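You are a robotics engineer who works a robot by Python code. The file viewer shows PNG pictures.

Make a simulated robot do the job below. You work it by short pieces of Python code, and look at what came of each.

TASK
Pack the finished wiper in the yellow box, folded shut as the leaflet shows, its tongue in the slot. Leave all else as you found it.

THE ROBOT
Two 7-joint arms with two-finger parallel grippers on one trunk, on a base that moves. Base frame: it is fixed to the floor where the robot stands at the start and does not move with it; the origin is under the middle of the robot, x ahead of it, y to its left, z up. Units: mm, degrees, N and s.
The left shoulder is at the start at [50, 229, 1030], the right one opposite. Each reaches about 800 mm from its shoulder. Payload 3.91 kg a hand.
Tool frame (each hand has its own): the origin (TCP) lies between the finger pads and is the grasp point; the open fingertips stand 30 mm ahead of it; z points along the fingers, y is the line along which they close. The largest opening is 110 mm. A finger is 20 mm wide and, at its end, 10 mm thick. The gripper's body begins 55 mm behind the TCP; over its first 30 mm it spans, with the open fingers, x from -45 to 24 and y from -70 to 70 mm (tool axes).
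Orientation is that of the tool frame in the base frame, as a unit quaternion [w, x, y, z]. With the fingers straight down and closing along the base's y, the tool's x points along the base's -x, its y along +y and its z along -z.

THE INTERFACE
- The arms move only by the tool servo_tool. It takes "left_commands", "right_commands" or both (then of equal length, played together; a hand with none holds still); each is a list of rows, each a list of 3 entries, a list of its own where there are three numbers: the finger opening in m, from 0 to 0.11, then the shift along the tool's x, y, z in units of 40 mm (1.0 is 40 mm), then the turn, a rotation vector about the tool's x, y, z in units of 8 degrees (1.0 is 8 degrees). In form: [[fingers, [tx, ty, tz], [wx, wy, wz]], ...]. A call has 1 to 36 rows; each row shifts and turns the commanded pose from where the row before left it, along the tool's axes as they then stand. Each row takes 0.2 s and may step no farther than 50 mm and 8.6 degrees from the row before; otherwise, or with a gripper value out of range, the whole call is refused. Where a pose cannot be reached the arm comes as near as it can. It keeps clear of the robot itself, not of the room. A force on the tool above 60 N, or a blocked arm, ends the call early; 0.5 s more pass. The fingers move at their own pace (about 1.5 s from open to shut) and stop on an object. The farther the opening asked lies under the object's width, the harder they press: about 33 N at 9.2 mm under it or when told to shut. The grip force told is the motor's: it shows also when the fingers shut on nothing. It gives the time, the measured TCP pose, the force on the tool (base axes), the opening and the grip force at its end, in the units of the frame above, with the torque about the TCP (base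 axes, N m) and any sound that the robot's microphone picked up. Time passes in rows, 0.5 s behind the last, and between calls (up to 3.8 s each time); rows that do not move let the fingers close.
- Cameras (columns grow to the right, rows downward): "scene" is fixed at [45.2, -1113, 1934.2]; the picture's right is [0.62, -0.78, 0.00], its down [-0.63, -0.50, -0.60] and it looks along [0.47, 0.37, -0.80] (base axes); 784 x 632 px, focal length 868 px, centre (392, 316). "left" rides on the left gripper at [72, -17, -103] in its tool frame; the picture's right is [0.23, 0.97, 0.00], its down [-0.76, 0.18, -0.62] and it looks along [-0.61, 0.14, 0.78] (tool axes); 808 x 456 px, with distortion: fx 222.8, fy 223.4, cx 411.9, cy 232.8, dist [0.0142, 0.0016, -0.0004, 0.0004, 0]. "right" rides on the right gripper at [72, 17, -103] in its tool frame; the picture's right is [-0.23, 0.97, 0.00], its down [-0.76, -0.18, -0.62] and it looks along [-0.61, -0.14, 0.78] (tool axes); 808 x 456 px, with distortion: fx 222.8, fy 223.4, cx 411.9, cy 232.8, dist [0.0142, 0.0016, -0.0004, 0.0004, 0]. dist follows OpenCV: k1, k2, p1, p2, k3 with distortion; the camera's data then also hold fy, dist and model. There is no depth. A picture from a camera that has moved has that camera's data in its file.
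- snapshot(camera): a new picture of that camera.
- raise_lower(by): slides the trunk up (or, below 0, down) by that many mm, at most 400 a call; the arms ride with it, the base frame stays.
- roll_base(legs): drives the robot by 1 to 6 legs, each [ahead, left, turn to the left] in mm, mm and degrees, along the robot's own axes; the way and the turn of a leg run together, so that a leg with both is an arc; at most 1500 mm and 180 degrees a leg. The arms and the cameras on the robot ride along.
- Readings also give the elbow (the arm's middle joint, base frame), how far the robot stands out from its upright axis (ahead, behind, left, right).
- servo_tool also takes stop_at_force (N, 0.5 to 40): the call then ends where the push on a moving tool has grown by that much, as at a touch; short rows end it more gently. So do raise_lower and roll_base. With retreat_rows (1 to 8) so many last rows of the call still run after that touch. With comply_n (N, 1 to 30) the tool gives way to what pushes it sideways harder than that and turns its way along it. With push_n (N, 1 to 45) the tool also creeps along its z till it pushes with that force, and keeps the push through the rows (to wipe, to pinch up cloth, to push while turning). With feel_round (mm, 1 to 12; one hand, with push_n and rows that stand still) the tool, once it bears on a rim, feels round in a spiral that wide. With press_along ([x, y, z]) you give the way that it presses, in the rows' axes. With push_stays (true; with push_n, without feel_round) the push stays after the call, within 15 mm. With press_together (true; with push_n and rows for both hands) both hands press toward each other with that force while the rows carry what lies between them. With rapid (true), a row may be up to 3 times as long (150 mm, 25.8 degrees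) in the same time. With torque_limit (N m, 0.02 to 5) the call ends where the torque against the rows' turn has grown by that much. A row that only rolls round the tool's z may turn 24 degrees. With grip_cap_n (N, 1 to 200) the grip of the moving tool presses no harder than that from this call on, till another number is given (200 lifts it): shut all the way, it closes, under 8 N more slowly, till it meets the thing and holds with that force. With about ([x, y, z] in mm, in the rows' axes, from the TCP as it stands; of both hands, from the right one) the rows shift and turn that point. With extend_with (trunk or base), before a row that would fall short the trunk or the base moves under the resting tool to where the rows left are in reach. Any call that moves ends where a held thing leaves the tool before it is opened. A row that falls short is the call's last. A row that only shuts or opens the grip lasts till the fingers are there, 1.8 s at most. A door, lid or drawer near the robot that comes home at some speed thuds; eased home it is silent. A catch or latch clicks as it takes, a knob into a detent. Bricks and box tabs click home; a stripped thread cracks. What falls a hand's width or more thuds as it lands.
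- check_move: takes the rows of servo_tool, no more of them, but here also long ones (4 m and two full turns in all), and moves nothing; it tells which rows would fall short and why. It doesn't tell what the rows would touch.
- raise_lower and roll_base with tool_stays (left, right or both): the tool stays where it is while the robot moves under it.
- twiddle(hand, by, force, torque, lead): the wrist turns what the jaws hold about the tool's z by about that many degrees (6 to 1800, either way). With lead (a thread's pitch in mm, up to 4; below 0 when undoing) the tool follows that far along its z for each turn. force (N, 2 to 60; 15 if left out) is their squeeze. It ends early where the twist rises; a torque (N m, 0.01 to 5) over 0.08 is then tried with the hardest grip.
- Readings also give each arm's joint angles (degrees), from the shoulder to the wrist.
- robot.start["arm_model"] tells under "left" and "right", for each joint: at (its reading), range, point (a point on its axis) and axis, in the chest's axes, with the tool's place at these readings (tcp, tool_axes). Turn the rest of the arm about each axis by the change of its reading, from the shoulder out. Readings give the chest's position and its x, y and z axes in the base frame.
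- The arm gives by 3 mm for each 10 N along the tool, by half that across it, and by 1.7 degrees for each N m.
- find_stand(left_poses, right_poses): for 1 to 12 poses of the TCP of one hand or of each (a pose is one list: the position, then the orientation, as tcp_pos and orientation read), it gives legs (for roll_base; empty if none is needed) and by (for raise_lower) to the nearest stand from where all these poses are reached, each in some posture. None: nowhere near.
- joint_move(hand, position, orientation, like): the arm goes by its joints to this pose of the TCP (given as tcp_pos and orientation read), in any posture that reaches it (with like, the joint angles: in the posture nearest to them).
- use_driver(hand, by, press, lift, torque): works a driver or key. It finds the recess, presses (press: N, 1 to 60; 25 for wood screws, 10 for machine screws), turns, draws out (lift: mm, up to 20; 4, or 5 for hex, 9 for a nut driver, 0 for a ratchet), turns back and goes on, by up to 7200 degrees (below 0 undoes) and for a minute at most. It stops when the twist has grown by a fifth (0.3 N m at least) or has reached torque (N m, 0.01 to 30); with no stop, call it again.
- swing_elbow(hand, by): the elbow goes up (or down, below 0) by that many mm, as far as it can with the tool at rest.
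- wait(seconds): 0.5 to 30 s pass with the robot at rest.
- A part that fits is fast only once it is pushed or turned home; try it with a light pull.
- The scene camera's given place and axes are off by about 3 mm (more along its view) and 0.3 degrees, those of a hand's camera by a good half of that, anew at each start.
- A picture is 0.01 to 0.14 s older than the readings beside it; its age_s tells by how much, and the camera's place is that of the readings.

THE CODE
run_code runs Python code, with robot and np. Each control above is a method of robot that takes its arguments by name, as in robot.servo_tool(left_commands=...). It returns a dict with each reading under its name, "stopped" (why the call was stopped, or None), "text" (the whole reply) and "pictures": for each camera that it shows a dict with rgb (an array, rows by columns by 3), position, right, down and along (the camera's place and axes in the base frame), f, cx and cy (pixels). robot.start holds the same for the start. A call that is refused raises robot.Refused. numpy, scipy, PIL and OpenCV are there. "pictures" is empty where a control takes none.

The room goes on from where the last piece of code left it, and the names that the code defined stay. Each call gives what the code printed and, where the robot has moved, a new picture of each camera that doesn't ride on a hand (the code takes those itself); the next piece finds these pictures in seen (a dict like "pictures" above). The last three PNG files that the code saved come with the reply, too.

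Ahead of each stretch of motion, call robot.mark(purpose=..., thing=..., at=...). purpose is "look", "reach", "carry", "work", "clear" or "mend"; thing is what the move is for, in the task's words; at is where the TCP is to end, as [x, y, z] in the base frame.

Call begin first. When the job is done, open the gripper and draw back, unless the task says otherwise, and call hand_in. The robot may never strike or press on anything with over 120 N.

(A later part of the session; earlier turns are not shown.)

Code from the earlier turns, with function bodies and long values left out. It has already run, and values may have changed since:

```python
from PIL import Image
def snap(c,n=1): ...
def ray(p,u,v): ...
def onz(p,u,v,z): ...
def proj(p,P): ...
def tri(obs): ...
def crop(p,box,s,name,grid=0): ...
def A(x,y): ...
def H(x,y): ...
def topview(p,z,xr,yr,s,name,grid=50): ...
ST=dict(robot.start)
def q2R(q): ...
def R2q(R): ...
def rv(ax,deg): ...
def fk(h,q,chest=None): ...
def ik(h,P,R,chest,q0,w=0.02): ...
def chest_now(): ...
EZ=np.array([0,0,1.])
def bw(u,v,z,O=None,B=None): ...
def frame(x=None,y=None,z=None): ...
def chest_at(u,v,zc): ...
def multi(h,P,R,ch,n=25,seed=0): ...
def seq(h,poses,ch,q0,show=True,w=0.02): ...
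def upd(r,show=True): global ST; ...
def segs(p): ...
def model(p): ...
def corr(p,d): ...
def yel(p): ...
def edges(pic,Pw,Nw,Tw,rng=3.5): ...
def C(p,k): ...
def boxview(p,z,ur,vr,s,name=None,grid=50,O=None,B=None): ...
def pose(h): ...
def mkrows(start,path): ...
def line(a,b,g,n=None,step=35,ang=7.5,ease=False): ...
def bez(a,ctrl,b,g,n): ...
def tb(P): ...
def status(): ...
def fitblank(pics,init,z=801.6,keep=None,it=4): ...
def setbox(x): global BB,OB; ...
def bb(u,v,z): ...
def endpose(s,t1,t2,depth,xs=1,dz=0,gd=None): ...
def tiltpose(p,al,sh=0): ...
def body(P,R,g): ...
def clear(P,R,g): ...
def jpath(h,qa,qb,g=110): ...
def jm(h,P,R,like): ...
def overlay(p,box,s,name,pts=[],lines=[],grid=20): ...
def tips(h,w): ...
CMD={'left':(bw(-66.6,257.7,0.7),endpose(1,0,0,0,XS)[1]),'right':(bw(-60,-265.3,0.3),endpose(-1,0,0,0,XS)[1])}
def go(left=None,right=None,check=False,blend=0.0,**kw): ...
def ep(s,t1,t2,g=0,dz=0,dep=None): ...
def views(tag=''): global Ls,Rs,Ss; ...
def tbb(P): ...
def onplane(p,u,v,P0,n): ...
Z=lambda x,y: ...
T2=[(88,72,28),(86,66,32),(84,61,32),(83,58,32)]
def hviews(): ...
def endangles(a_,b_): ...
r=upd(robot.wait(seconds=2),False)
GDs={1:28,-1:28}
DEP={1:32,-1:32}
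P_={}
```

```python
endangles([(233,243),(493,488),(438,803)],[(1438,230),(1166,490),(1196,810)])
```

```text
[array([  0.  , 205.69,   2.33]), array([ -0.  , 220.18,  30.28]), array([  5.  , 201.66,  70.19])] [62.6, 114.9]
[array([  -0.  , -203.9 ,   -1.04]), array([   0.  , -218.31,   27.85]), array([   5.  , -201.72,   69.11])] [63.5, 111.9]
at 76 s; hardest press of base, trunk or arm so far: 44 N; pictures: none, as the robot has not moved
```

```python
def both(T,**kw): return go(left=[ep(1,*t[:2],**({'dz':t[2]} if len(t)>2 else {})) for t in T],right=[ep(-1,*t[:2],**({'dz':t[2]} if len(t)>2 else {})) for t in T],**kw)
both([(68,54)]*4,grip_cap_n=200)
robot.mark(purpose='work',thing='dust flaps of the yellow box',at=ep(1,50,134)[0].tolist())
ts=np.r_[.05,np.linspace(.15,.95,8),1]
TA=[(68-18*t,54+80*t,.3) for t in ts]
r=both(TA,check=True)
if 'every row' in r['text']:
    both(TA);print(tb(ST['left_elbow']),tb(ST['right_elbow']));hviews()
```

```text
stopped: None t 77.4
['hardest press of base, trunk or arm so far: 44 N']
left meas-cmd [ 1.2  1.2 -0.1] [-0.   0.3  0.2]
right meas-cmd [0.8 0.1 1. ] [ 0.  -0.1 -0. ]
left uvz [-41.6 200.5  54.3] F [0.1 0.4 2.2] M [0.05 0.04 0.01] w 1.2 g 32.8 q [-10.  28. -28. 112. -73. -34.  60.] x [-0.01  0.53 -0.85] z [ 1.    0.01 -0.01]
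right uvz [ -41.3 -209.9   54.6] F [ 0.1 -0.5  0.6] M [ 0.   -0.02  0.01] w 1.0 g 33.4 q [-11.  28. -28. 112. -74. -34.  62.] x [ 0.   -0.53 -0.85] z [1. 0. 0.]
every row is in reach
stopped: None t 79.9
['hardest press of base, trunk or arm so far: 44 N']
left meas-cmd [0.6 0.4 0.3] [0.3 0.3 0.3]
right meas-cmd [ 1.3  0.6 -0.1] [0.1 0.3 0.1]
left uvz [-42.2 195.2  24.2] F [ 1.  -3.6  0.3] M [-0.08 -0.05  0.27] w 1.2 g 32.8 q [ -5.  32. -38. 105. -78. -42.   9.] x [-0.01  1.    0.07] z [ 1.    0.01 -0.01]
right uvz [ -40.8 -204.9   23. ] F [-0.7  2.7  0.1] M [ 0.04  0.   -0.01] w 1.0 g 32.7 q [ -6.  32. -37. 106. -79. -41.  10.] x [ 0.   -1.    0.07] z [ 1.    0.   -0.01]
[-455.69  379.51   92.8 ] [-459.95 -389.34   90.8 ]
at 80 s; hardest press of base, trunk or arm so far: 44 N; pictures: scene, s.png, h.png
```

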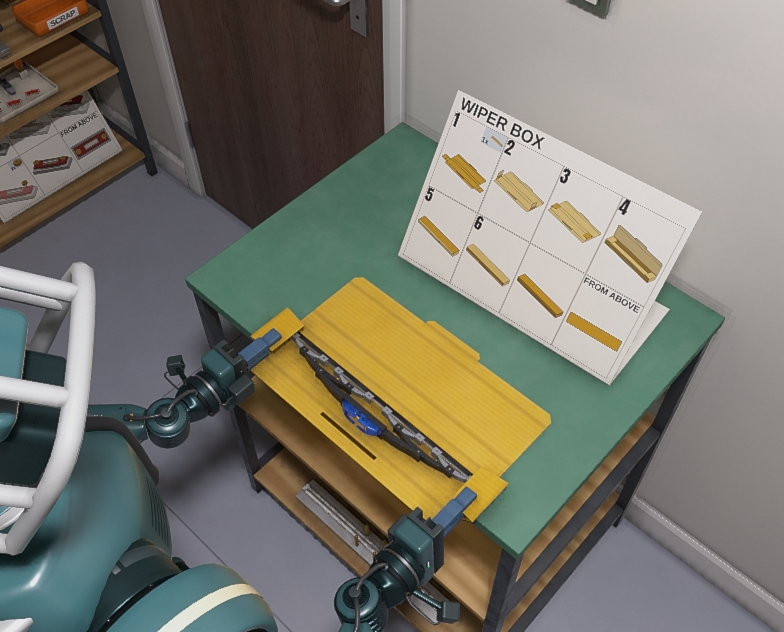

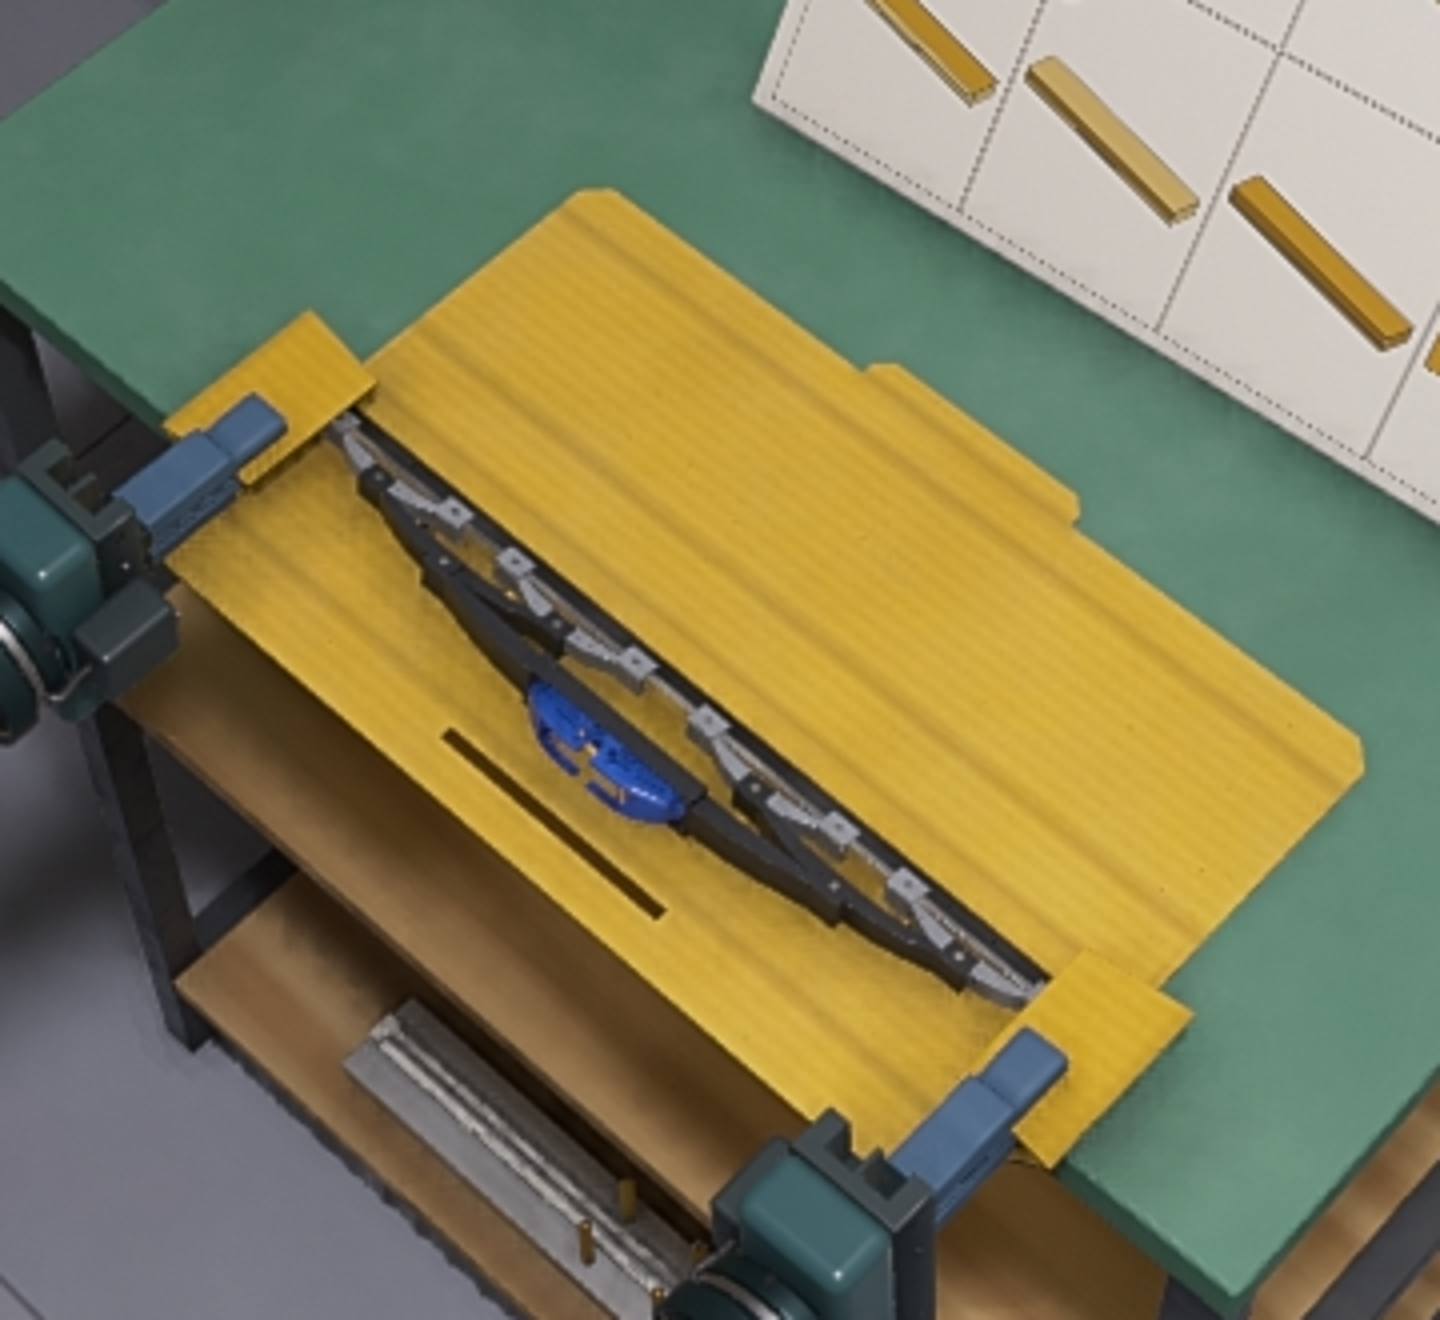

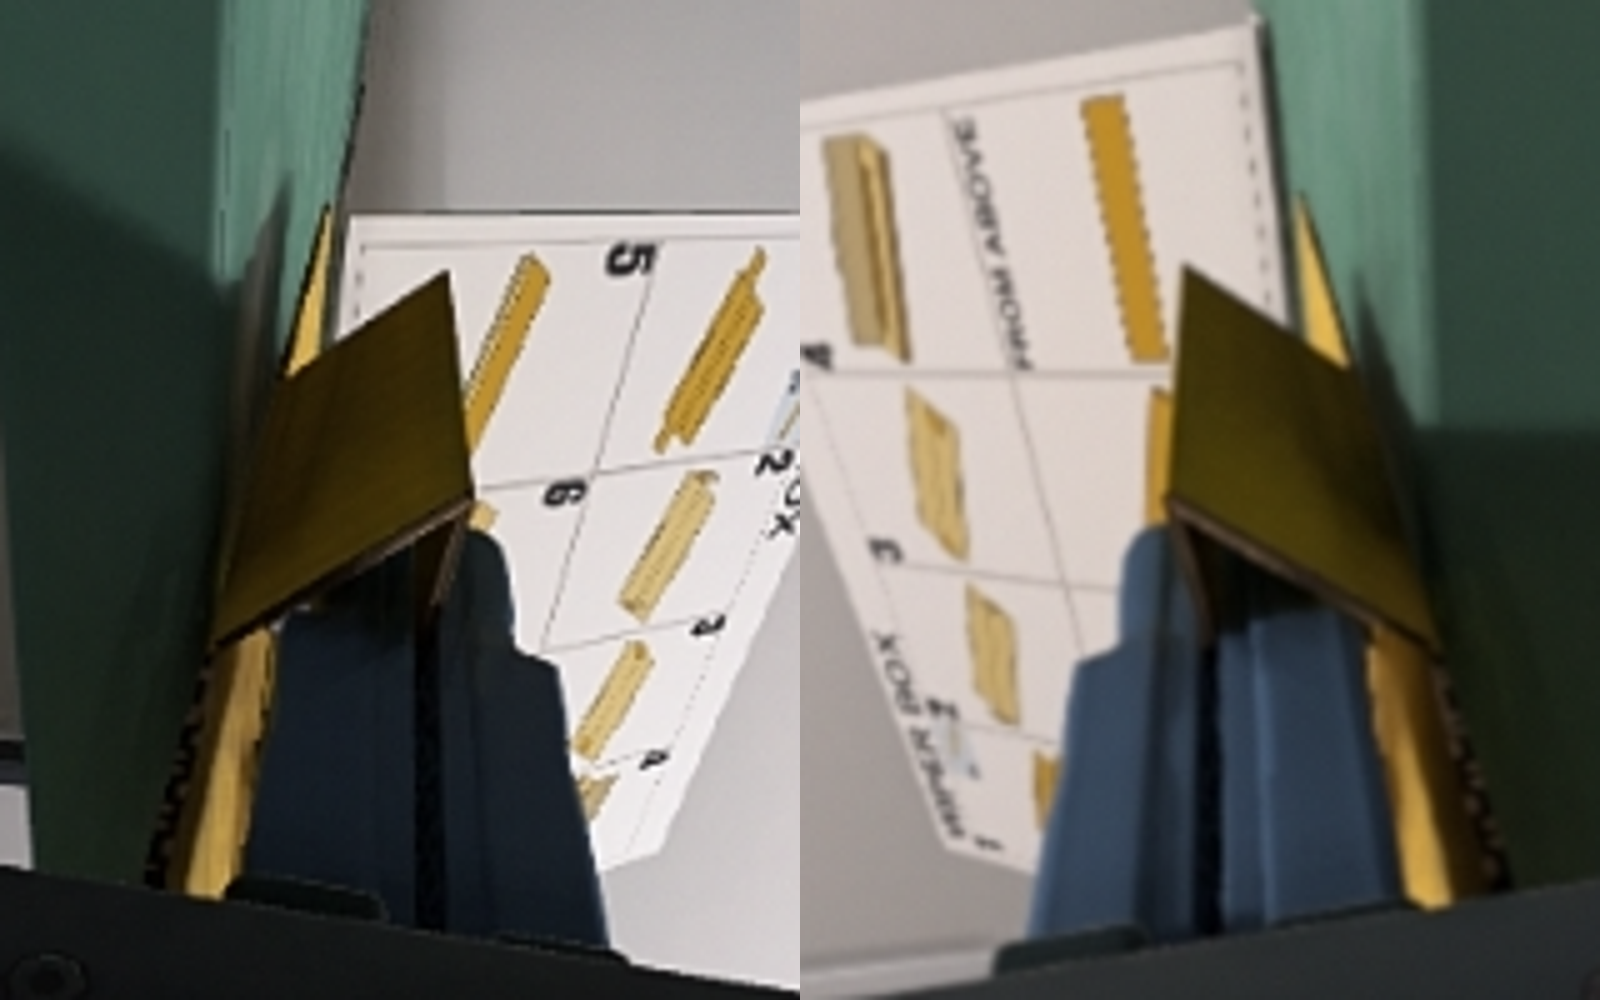

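```python
def wallang():
    pass
endangles([(217,648),(470,503),(432,600)],[(1440,648),(1170,502),(1208,620)])
robot.mark(purpose='work',thing='end walls of the yellow box',at=ep(1,122,59)[0].tolist())
ts=np.r_[.05,np.linspace(.15,.95,7),1]
TB=[(50+72*t,134-75*t,.5) for t in ts]
r=both(TB,check=True)
if 'every row' in r['text']:
    both(TB);print(tb(ST['left_elbow']),tb(ST['right_elbow']));hviews()
```

```text
[array([ -0.  , 207.84,   1.78]), array([ -0.  , 227.93,  24.87]), array([  5.  , 214.22,  23.57])] [49.0, -174.6]
[array([   0.  , -206.88,   -2.95]), array([   0.  , -227.87,   22.26]), array([   5.  , -211.32,   21.23])] [50.2, -176.5]
every row is in reach
stopped: None t 82.1
['hardest press of base, trunk or arm so far: 44 N']
left meas-cmd [0.9 2.6 1. ] [0.1 0.2 0.4]
right meas-cmd [ 1.3 -1.7  0.2] [-0.4 -0.1 -0. ]
left uvz [-41.8 159.8  29.1] F [-0.6  2.8  3.3] M [ 0.08 -0.12  0.01] w 1.2 g 33.2 q [ -4.  27. -40. 105. -78. -43.   7.] x [-0.01  1.    0.02] z [ 1.    0.01 -0.  ]
right uvz [ -40.8 -169.6   27.5] F [-1.2 -4.1  2.2] M [-0.04 -0.02 -0.07] w 1.0 g 33.2 q [ -4.  27. -39. 105. -79. -42.   7.] x [ 0.   -1.    0.03] z [1. 0. 0.]
[-455.08  357.87   78.3 ] [-454.83 -364.3    77.9 ]
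at 82 s; hardest press of base, trunk or arm so far: 44 N; pictures: scene, s.png, h.png
```

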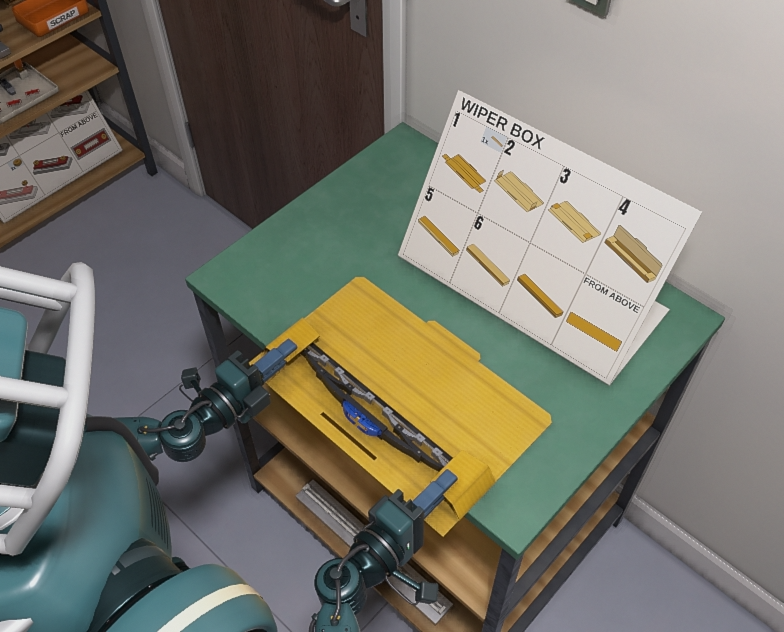

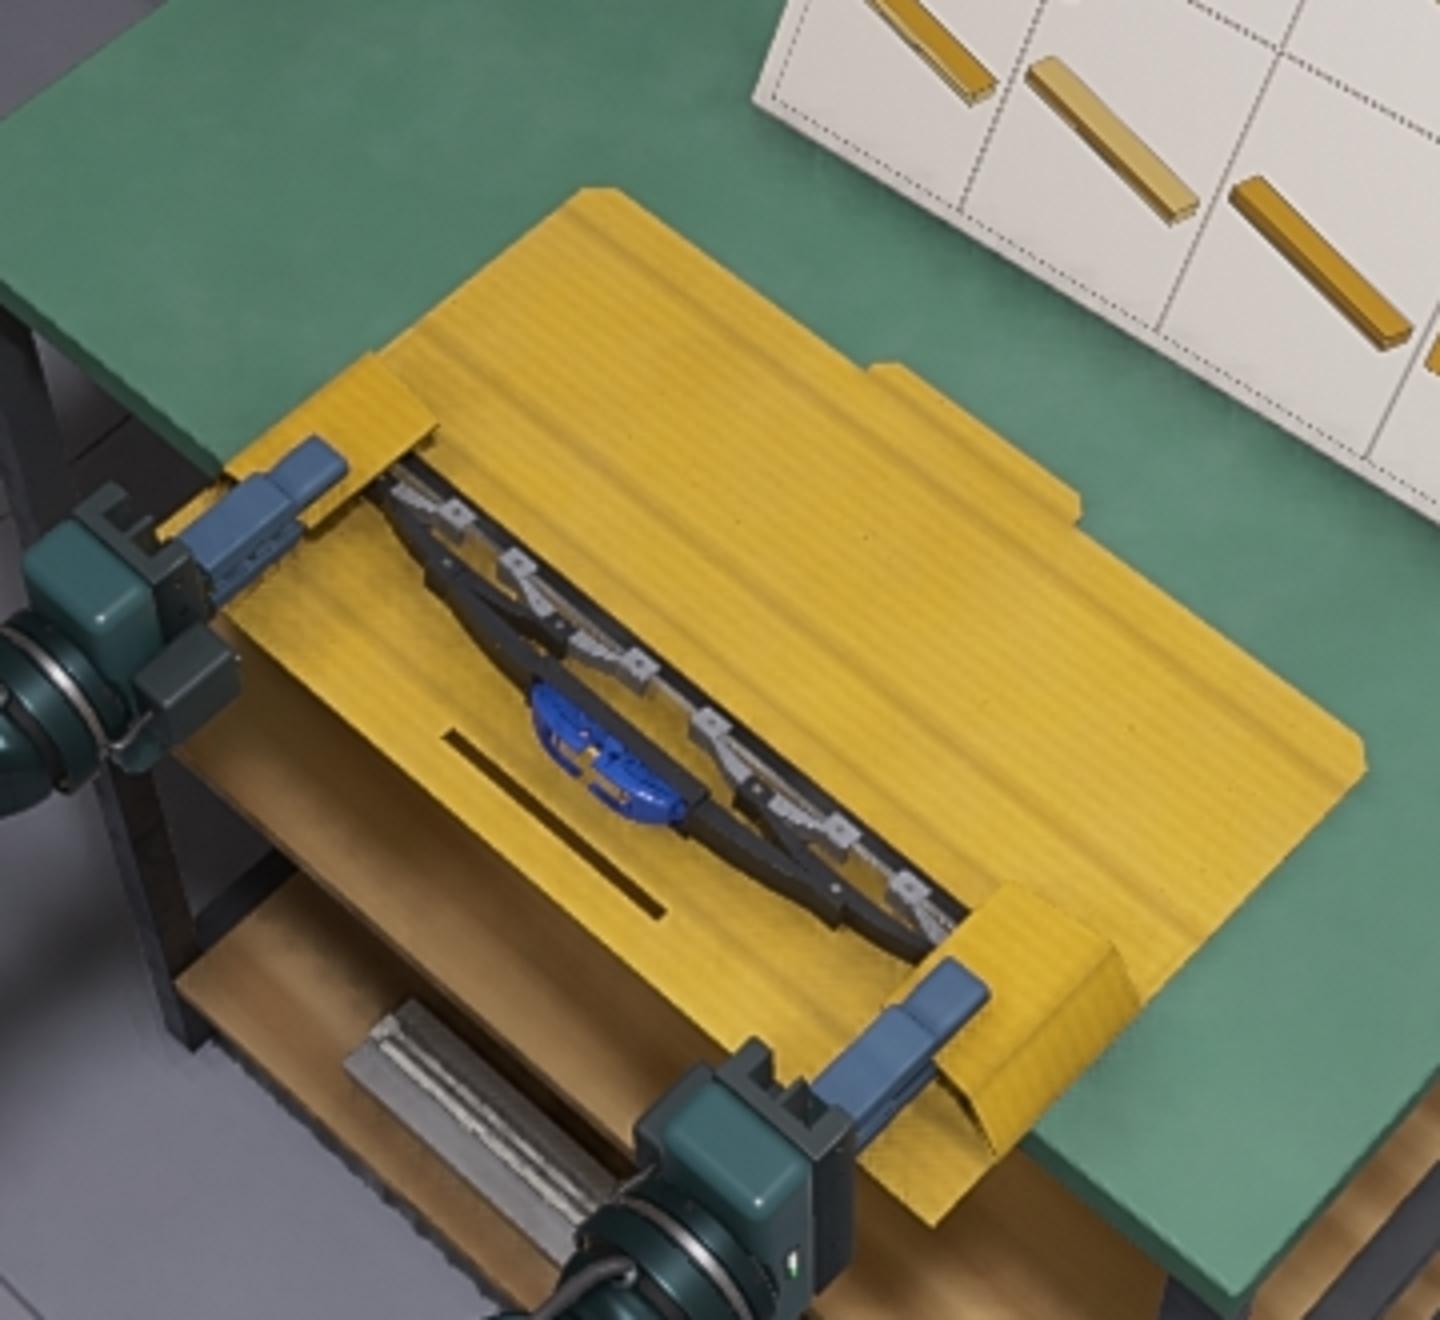

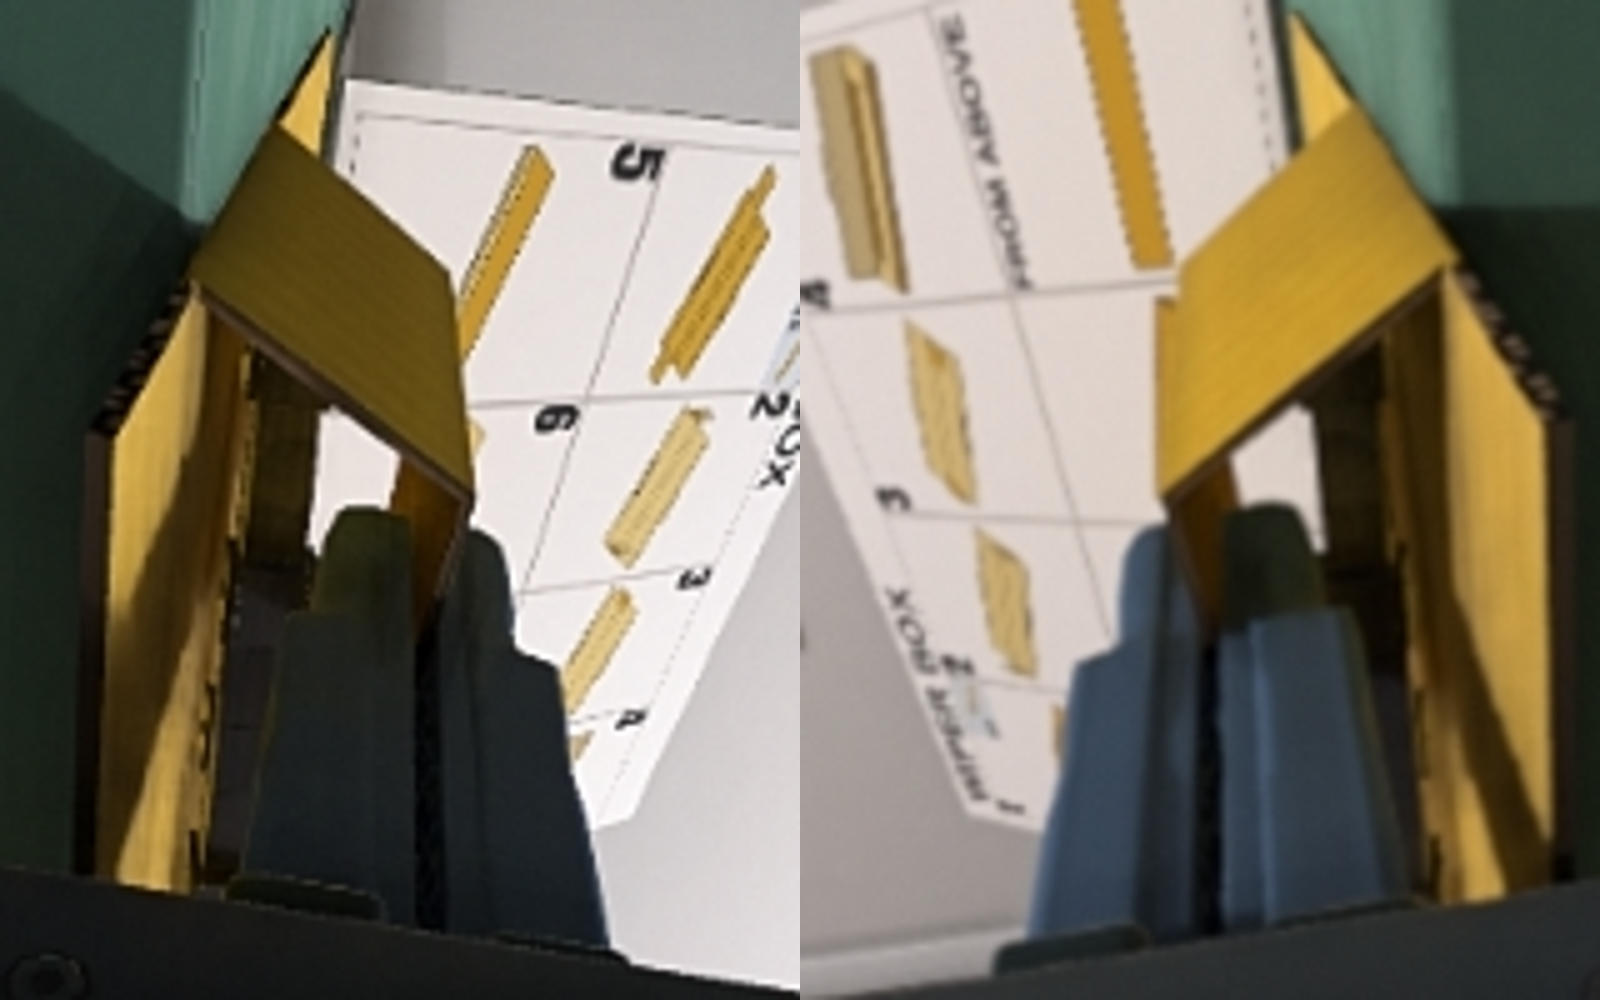

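```python
endangles([(197,285),(470,497),(432,600)],[(1447,266),(1167,498),(1208,620)])
def asym(TL,TR,dz=.7,**kw): return go(left=[ep(1,t,181-t,dz=dz) for t in TL],right=[ep(-1,t,181-t,dz=dz) for t in TR],**kw)
asym([123,126,129,132],[117,111,107,106],stop_at_force=12)
hviews()
```

```text
[array([  0.  , 206.17,   2.33]), array([ -0.  , 192.05,  30.14]), array([  5.  , 177.36,  29.69])] [116.9, -178.2]
[array([  -0.  , -208.41,   -0.94]), array([   0.  , -192.94,   26.95]), array([   5.  , -175.94,   26.52])] [119.0, -178.5]
stopped: None t 83.2
['hardest press of base, trunk or arm so far: 44 N']
left meas-cmd [1.3 2.1 0.5] [0.1 0.2 0.4]
right meas-cmd [ 1.2  0.6 -0.2] [-0.3  0.2 -0.1]
left uvz [-41.4 154.8  25.5] F [-0.7  2.6  2.4] M [ 0.07 -0.1   0.01] w 1.2 g 32.9 q [ -4.  26. -41. 104. -79. -43.   7.] x [-0.01  1.    0.02] z [ 1.    0.01 -0.  ]
right uvz [ -40.9 -175.4   31. ] F [-0.2 -1.8  0.2] M [ 0.05 -0.02  0.  ] w 1.0 g 32.9 q [ -5.  28. -38. 106. -78. -42.   7.] x [-0.   -1.    0.02] z [ 1. -0. -0.]
at 83 s; hardest press of base, trunk or arm so far: 44 N; pictures: scene, s.png, h.png
```

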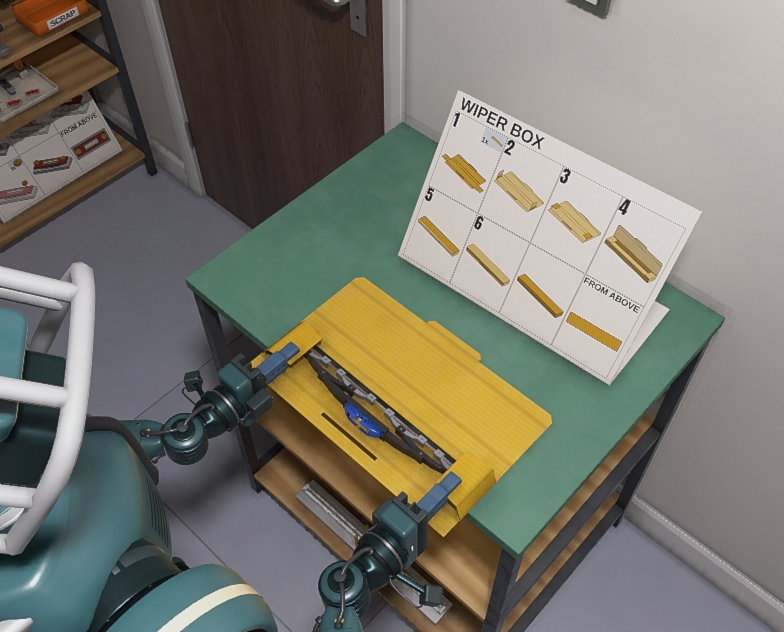

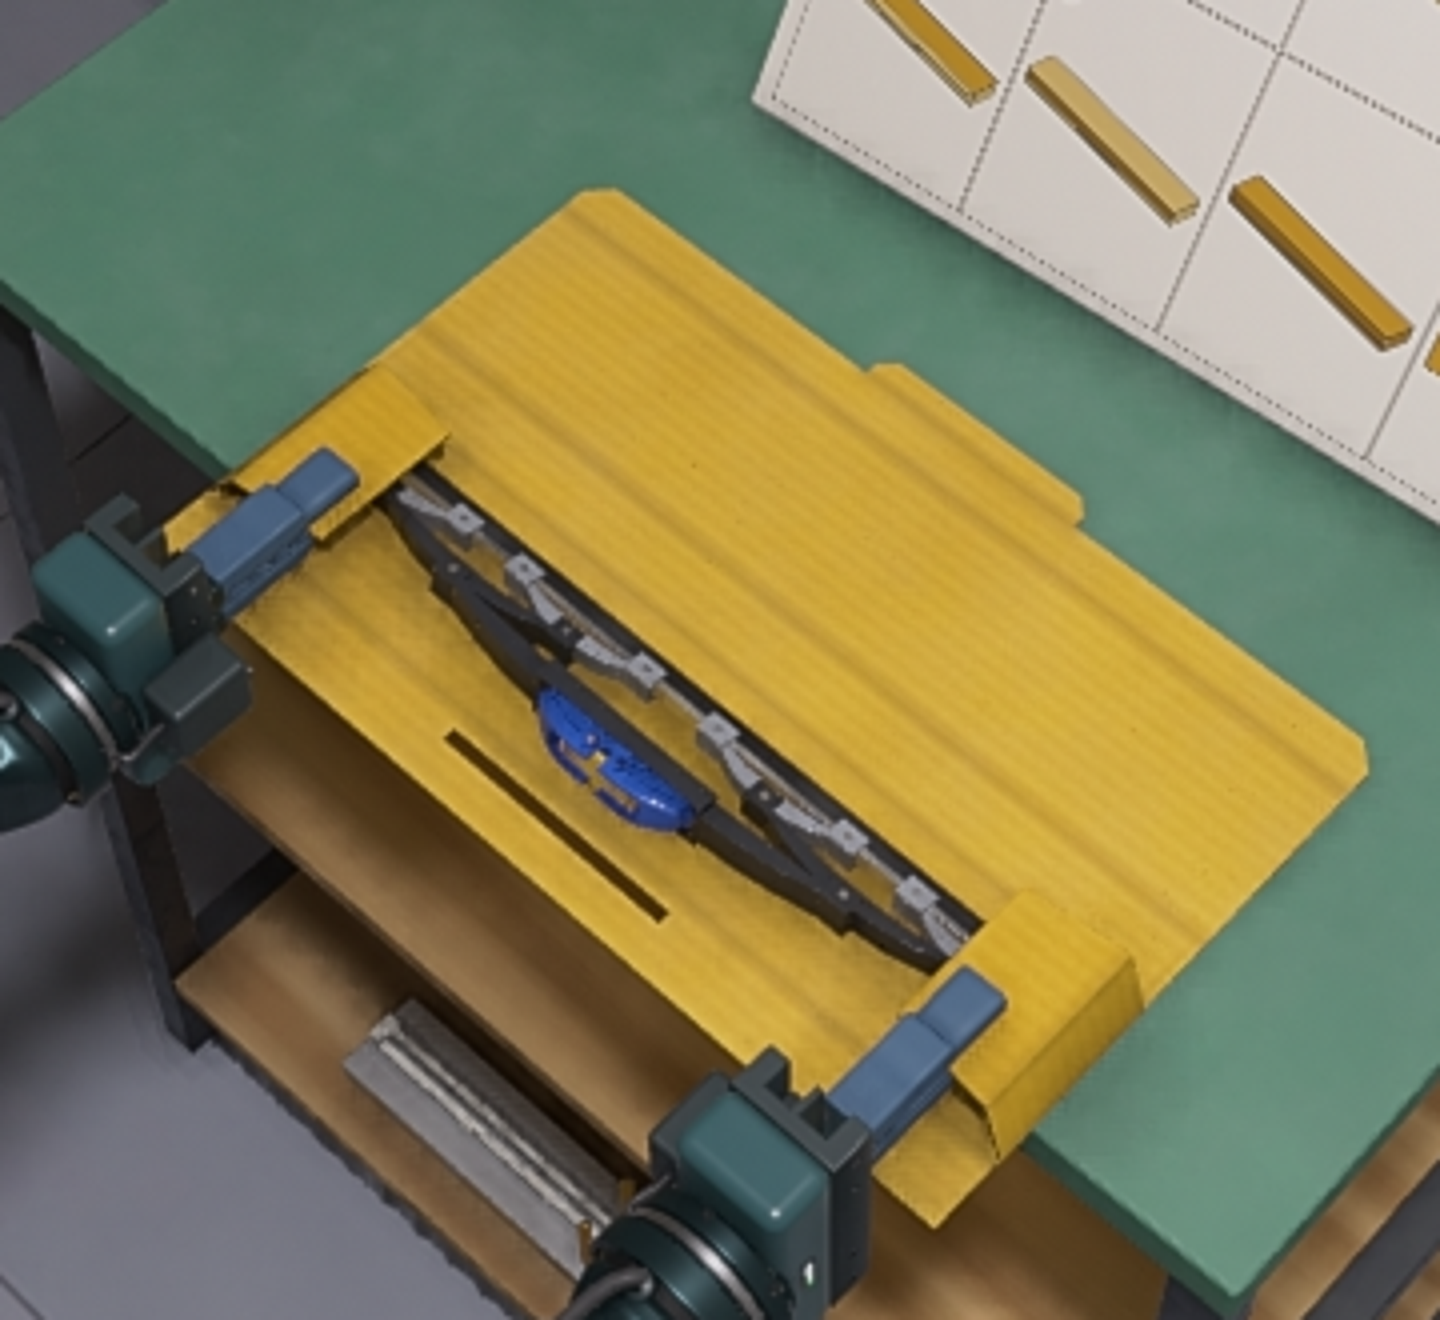

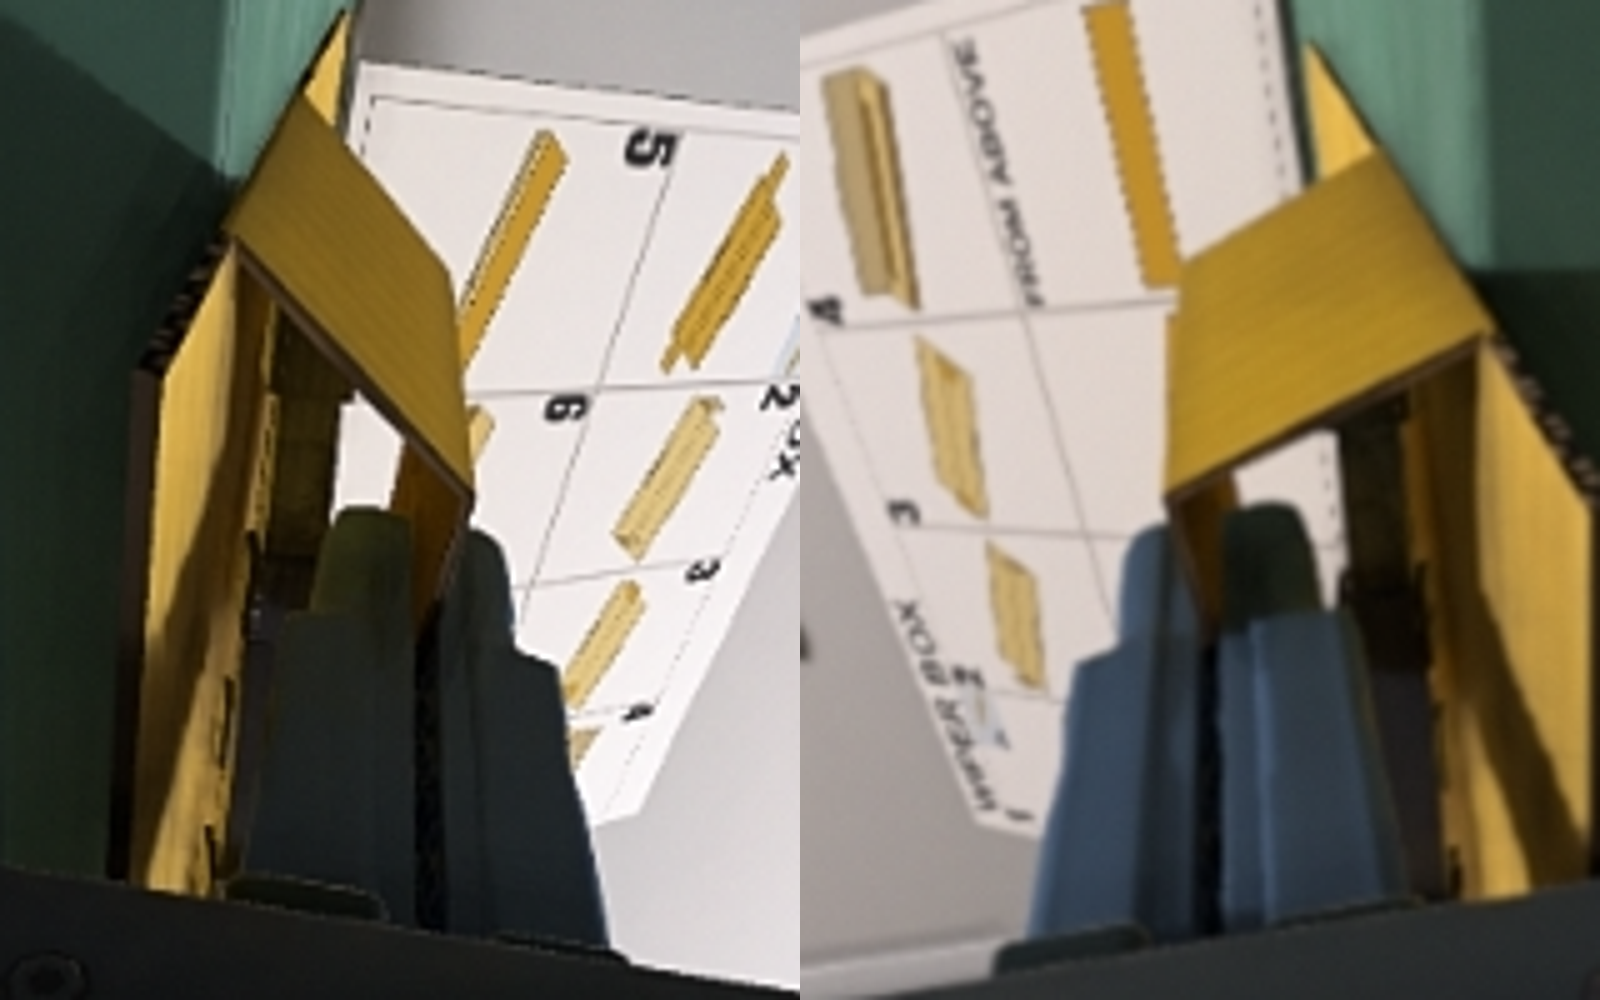

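```python
endangles([(235,243),(470,497),(432,600)],[(1483,337),(1167,498),(1208,620)])
TL=[135,138,136,126,116,106,100,98,97,97];TR=[102,99,99,106,115,124,130,134,137,137]
go(left=[ep(1,t,184-t,dz=.7) for t in TL],right=[ep(-1,t,184-t,dz=.7) for t in TR],stop_at_force=12)
hviews()
```

```text
[array([ -0.  , 203.74,   1.5 ]), array([  0.  , 185.65,  26.42]), array([  5.  , 170.98,  25.96])] [126.0, -178.2]
[array([  -0.  , -208.24,   -0.51]), array([   0.  , -199.43,   29.75]), array([   5.  , -182.58,   29.34])] [106.2, -178.6]
stopped: None t 85.5
['hardest press of base, trunk or arm so far: 44 N']
left meas-cmd [ 0.5  1.1 -1.5] [ 0.2 -0.   0.3]
right meas-cmd [-0.6 -0.8  1.8] [-0.2 -0.1 -0. ]
left uvz [-42.2 171.4  30. ] F [0.4 0.2 0.5] M [-0.07 -0.07 -0.01] w 1.2 g 33.3 q [ -4.  29. -39. 106. -77. -43.   5.] x [-0.01  1.    0.07] z [1.   0.01 0.  ]
right uvz [ -42.8 -162.3   22.6] F [-1.  -1.2  2.6] M [-0.12 -0.05  0.  ] w 1.0 g 32.7 q [ -4.  26. -40. 104. -80. -43.   5.] x [ 0.   -1.    0.07] z [1. 0. 0.]
at 86 s; hardest press of base, trunk or arm so far: 44 N; pictures: scene, s.png, h.png
```

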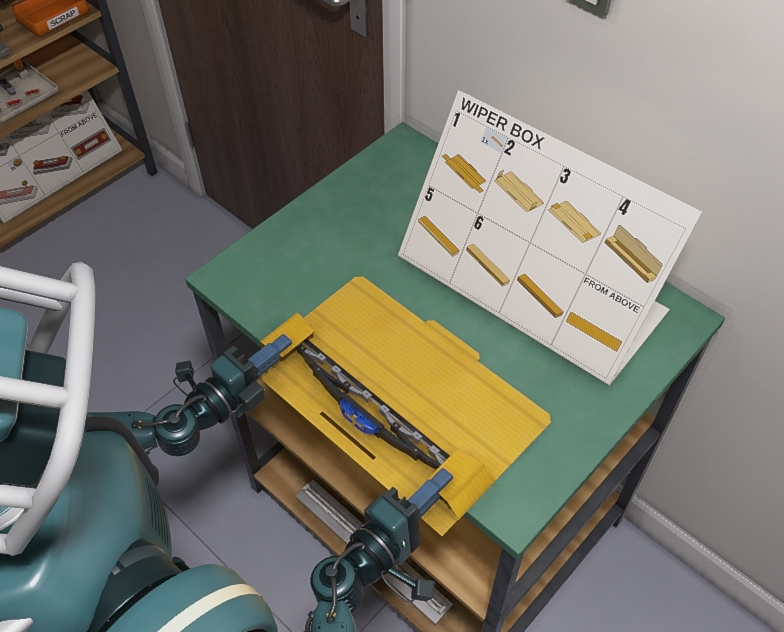

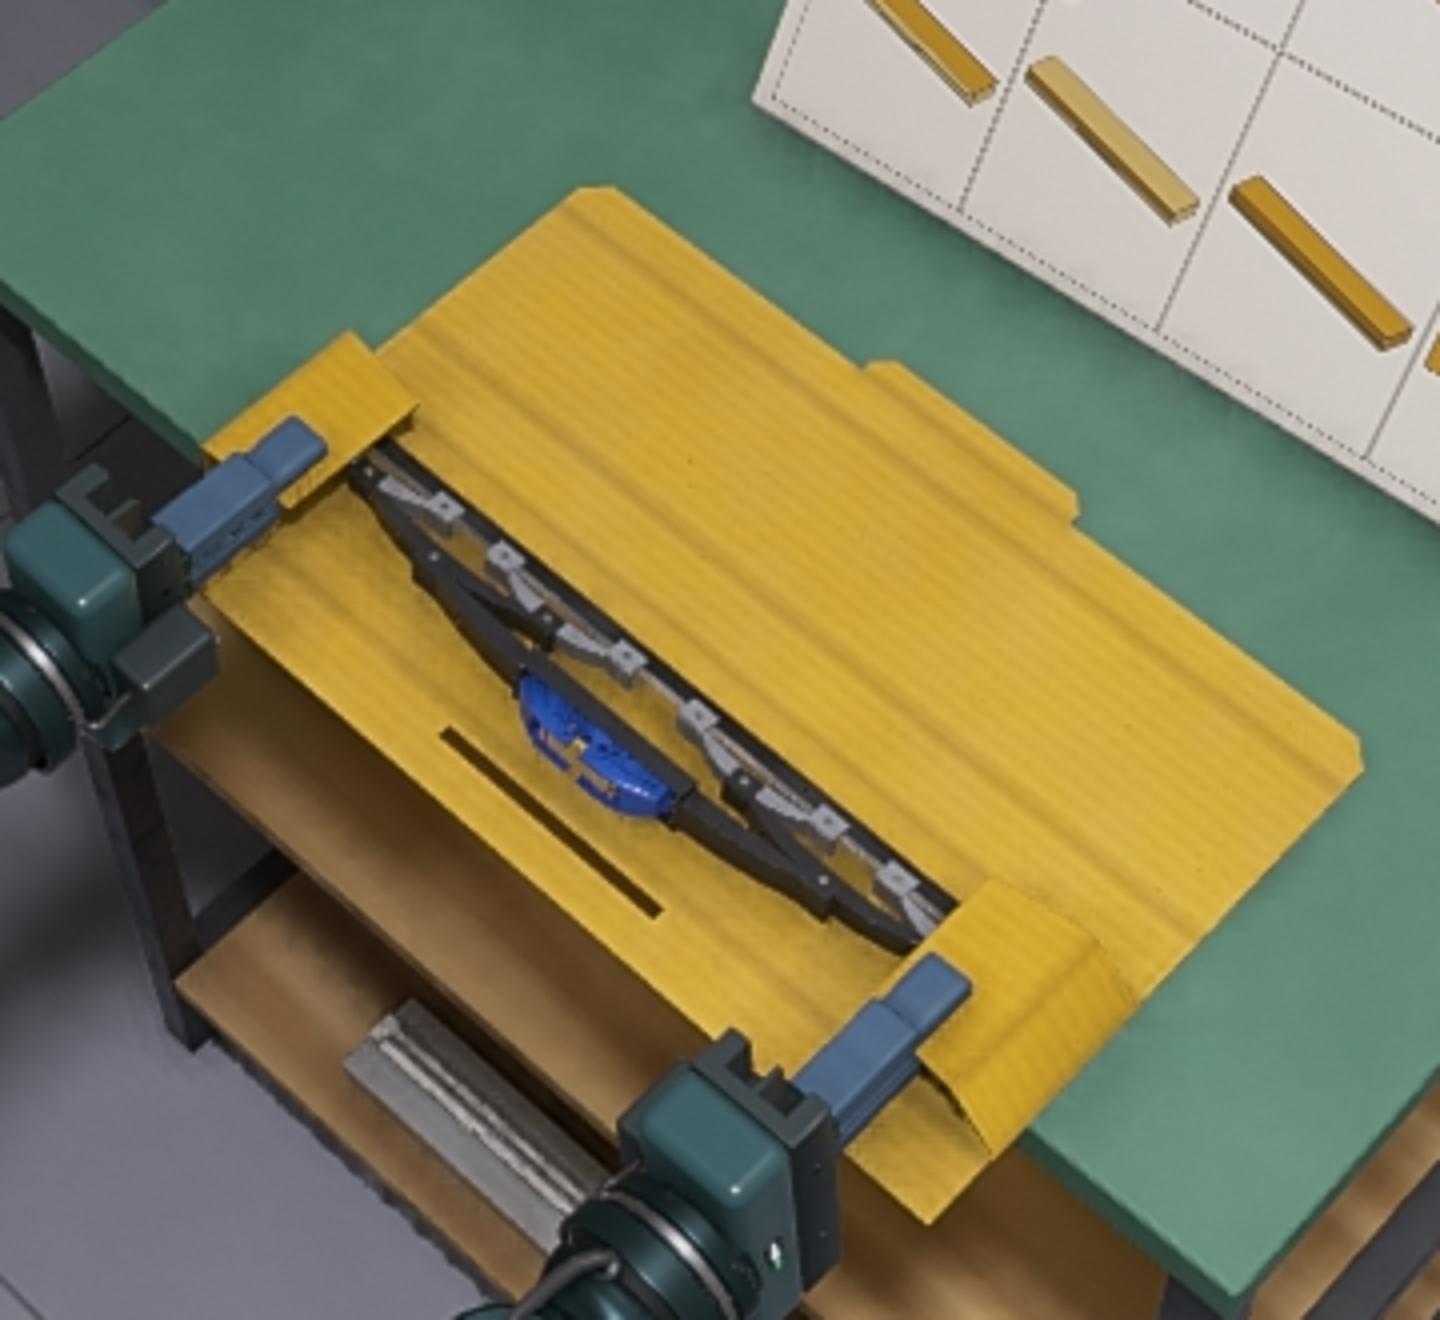

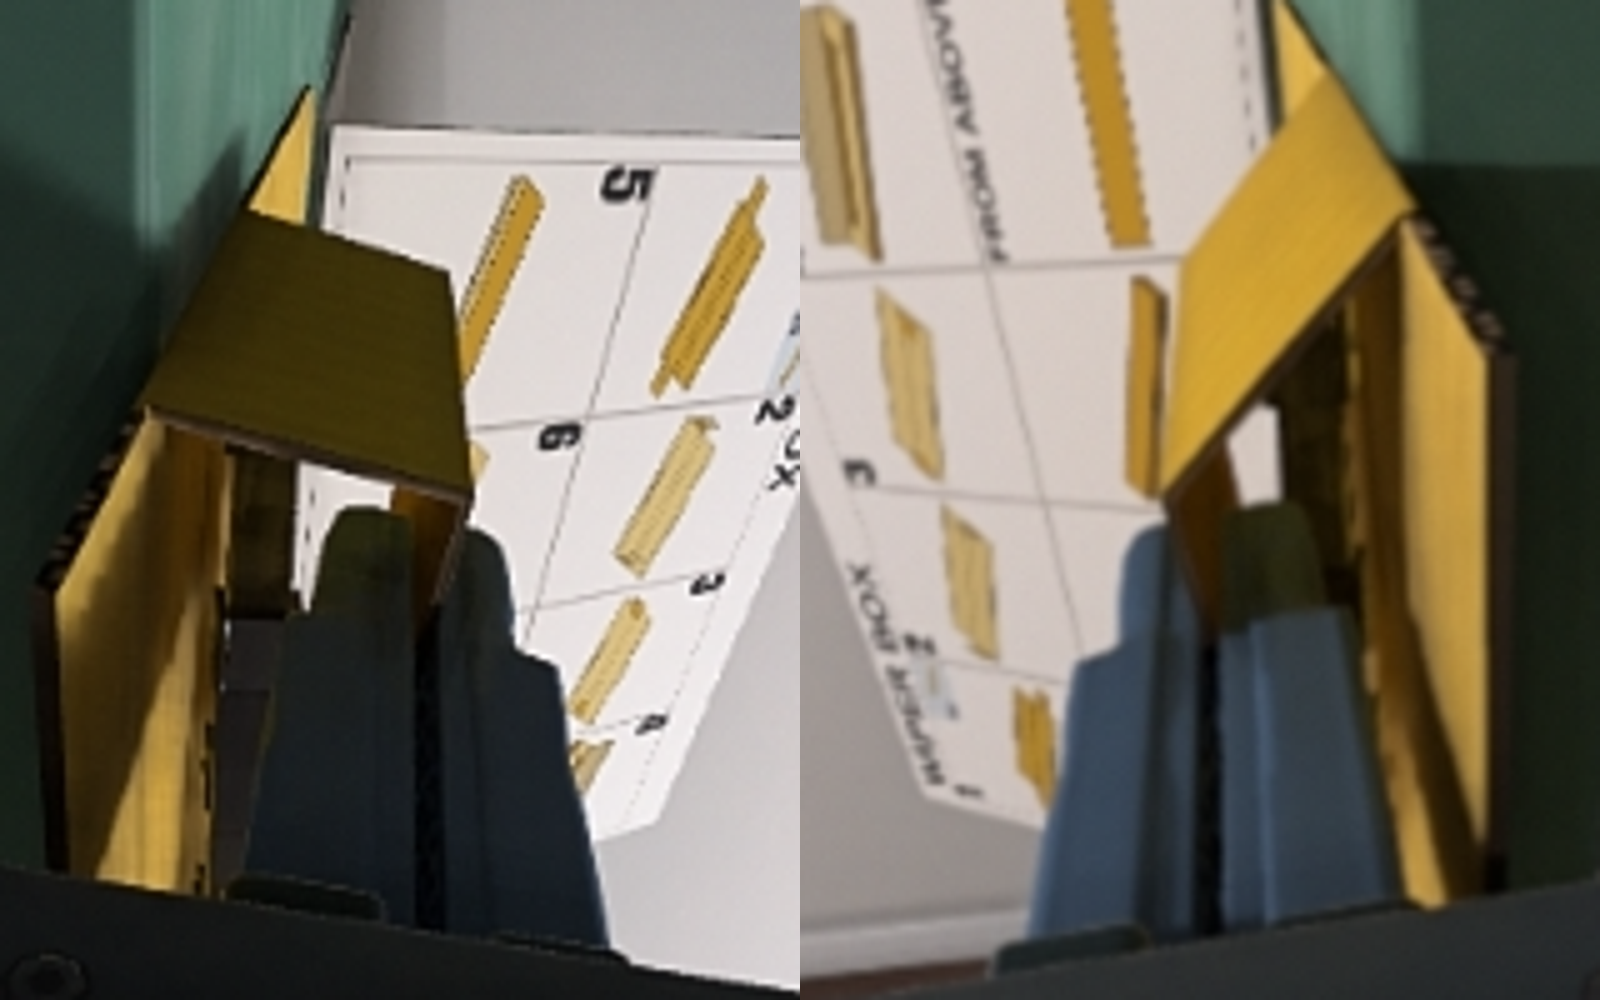

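```python
TL=[(96,91),(94,96),(92,102),(91,107),(90,110)];TR=[(130,57),(119,72),(107,88),(96,102),(90,110)]
def tp(s,al,t=(90,110),g=0,up=0.0,sh=0):
    P,R,_=ep(s,*t,dz=.5);c=bb(81.3,0,0.8);M=rv(BB[:,1],al)
    return c+M@(P-c)+up*EZ*np.sin(np.radians(al))+sh*BB[:,0],M@R,g
AL=[2,7,14,21,28,35,42,49,56,63,70,77,83,88,91]
pl=[ep(1,*t,dz=.5) for t in TL]+[tp(1,a,up=1) for a in AL];pr=[ep(-1,*t,dz=.5) for t in TR]+[tp(-1,a,up=1) for a in AL]
r=go(left=pl,right=pr,check=True)
for h,p in(('left',pl),('right',pr)): seq(h,[x[:2] for x in p[4::3]],chest_now(),ST[h+'_joint angles'])
```

```text
every row is in reach
[ -3.  30. -41. 105. -78. -44.  -8.] 0.0 elbow [-453.  371.   85.]
[  4.  37. -45. 115. -43. -52. -32.] 0.0 elbow [-419.  399.  104.]
[ 19.  38. -45. 120.  -4. -70. -53.] 0.0 elbow [-357.  407.  126.]
[ 33.  32. -41. 111.  23. -88. -65.] 0.0 elbow [-293.  381.  142.]
[  46.   24.  -39.   89.   38. -102.  -74.] 0.0 elbow [-234.  339.  169.]
[  55.   17.  -39.   69.   43. -108.  -81.] 0.0 elbow [-198.  304.  198.]
[ -4.  31. -40. 105. -79. -43.  -8.] 0.0 elbow [-455. -379.   85.]
[  3.  37. -44. 115. -43. -51. -32.] 0.0 elbow [-420. -409.  106.]
[ 18.  39. -44. 120.  -3. -69. -52.] 0.0 elbow [-357. -418.  128.]
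[ 33.  34. -41. 111.  24. -87. -65.] 0.0 elbow [-293. -393.  144.]
[  46.   25.  -39.   90.   39. -102.  -74.] 0.0 elbow [-234. -350.  170.]
[  54.   18.  -39.   70.   44. -108.  -81.] 0.0 elbow [-198. -315.  198.]
at 86 s; hardest press of base, trunk or arm so far: 44 N; pictures: scene
```

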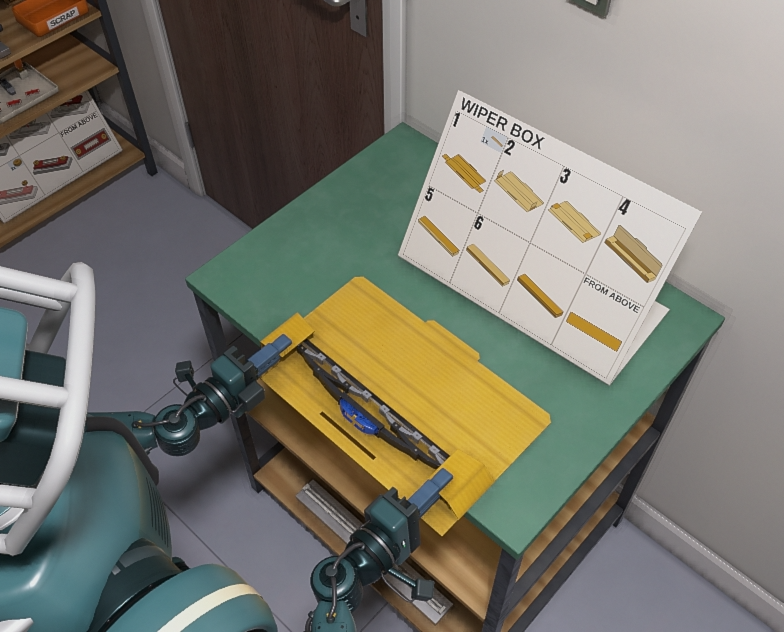

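```python
robot.mark(purpose='work',thing='back wall of the yellow box',at=pl[-1][0].tolist())
go(left=pl[:13],right=pr[:13]);print(tb(ST['left_elbow']),tb(ST['right_elbow']))
hviews()
```

```text
stopped: None t 88.5
['hardest press of base, trunk or arm so far: 44 N']
left meas-cmd [ 0.4  0.8 -1.3] [0.1 0.1 0. ]
right meas-cmd [ 1.1  1.  -0.1] [0.1 0.2 0.1]
left uvz [  2.4 176.8  75.3] F [ 0.5 -0.7  1. ] M [ 0.02 -0.31 -0.04] w 1.2 g 33.1 q [ 26.  32. -38. 115.  14. -83. -65.] x [0.26 0.94 0.23] z [ 0.66  0.   -0.76]
right uvz [   3.1 -185.5   75.9] F [1.  0.8 1.7] M [-0.06 -0.14  0.04] w 1.0 g 33.3 q [ 26.  34. -38. 116.  15. -82. -64.] x [ 0.26 -0.94  0.22] z [ 0.65  0.   -0.76]
[-318.04  380.5   125.6 ] [-317.81 -394.88  127.2 ]
at 89 s; hardest press of base, trunk or arm so far: 44 N; pictures: scene, s.png, h.png
```

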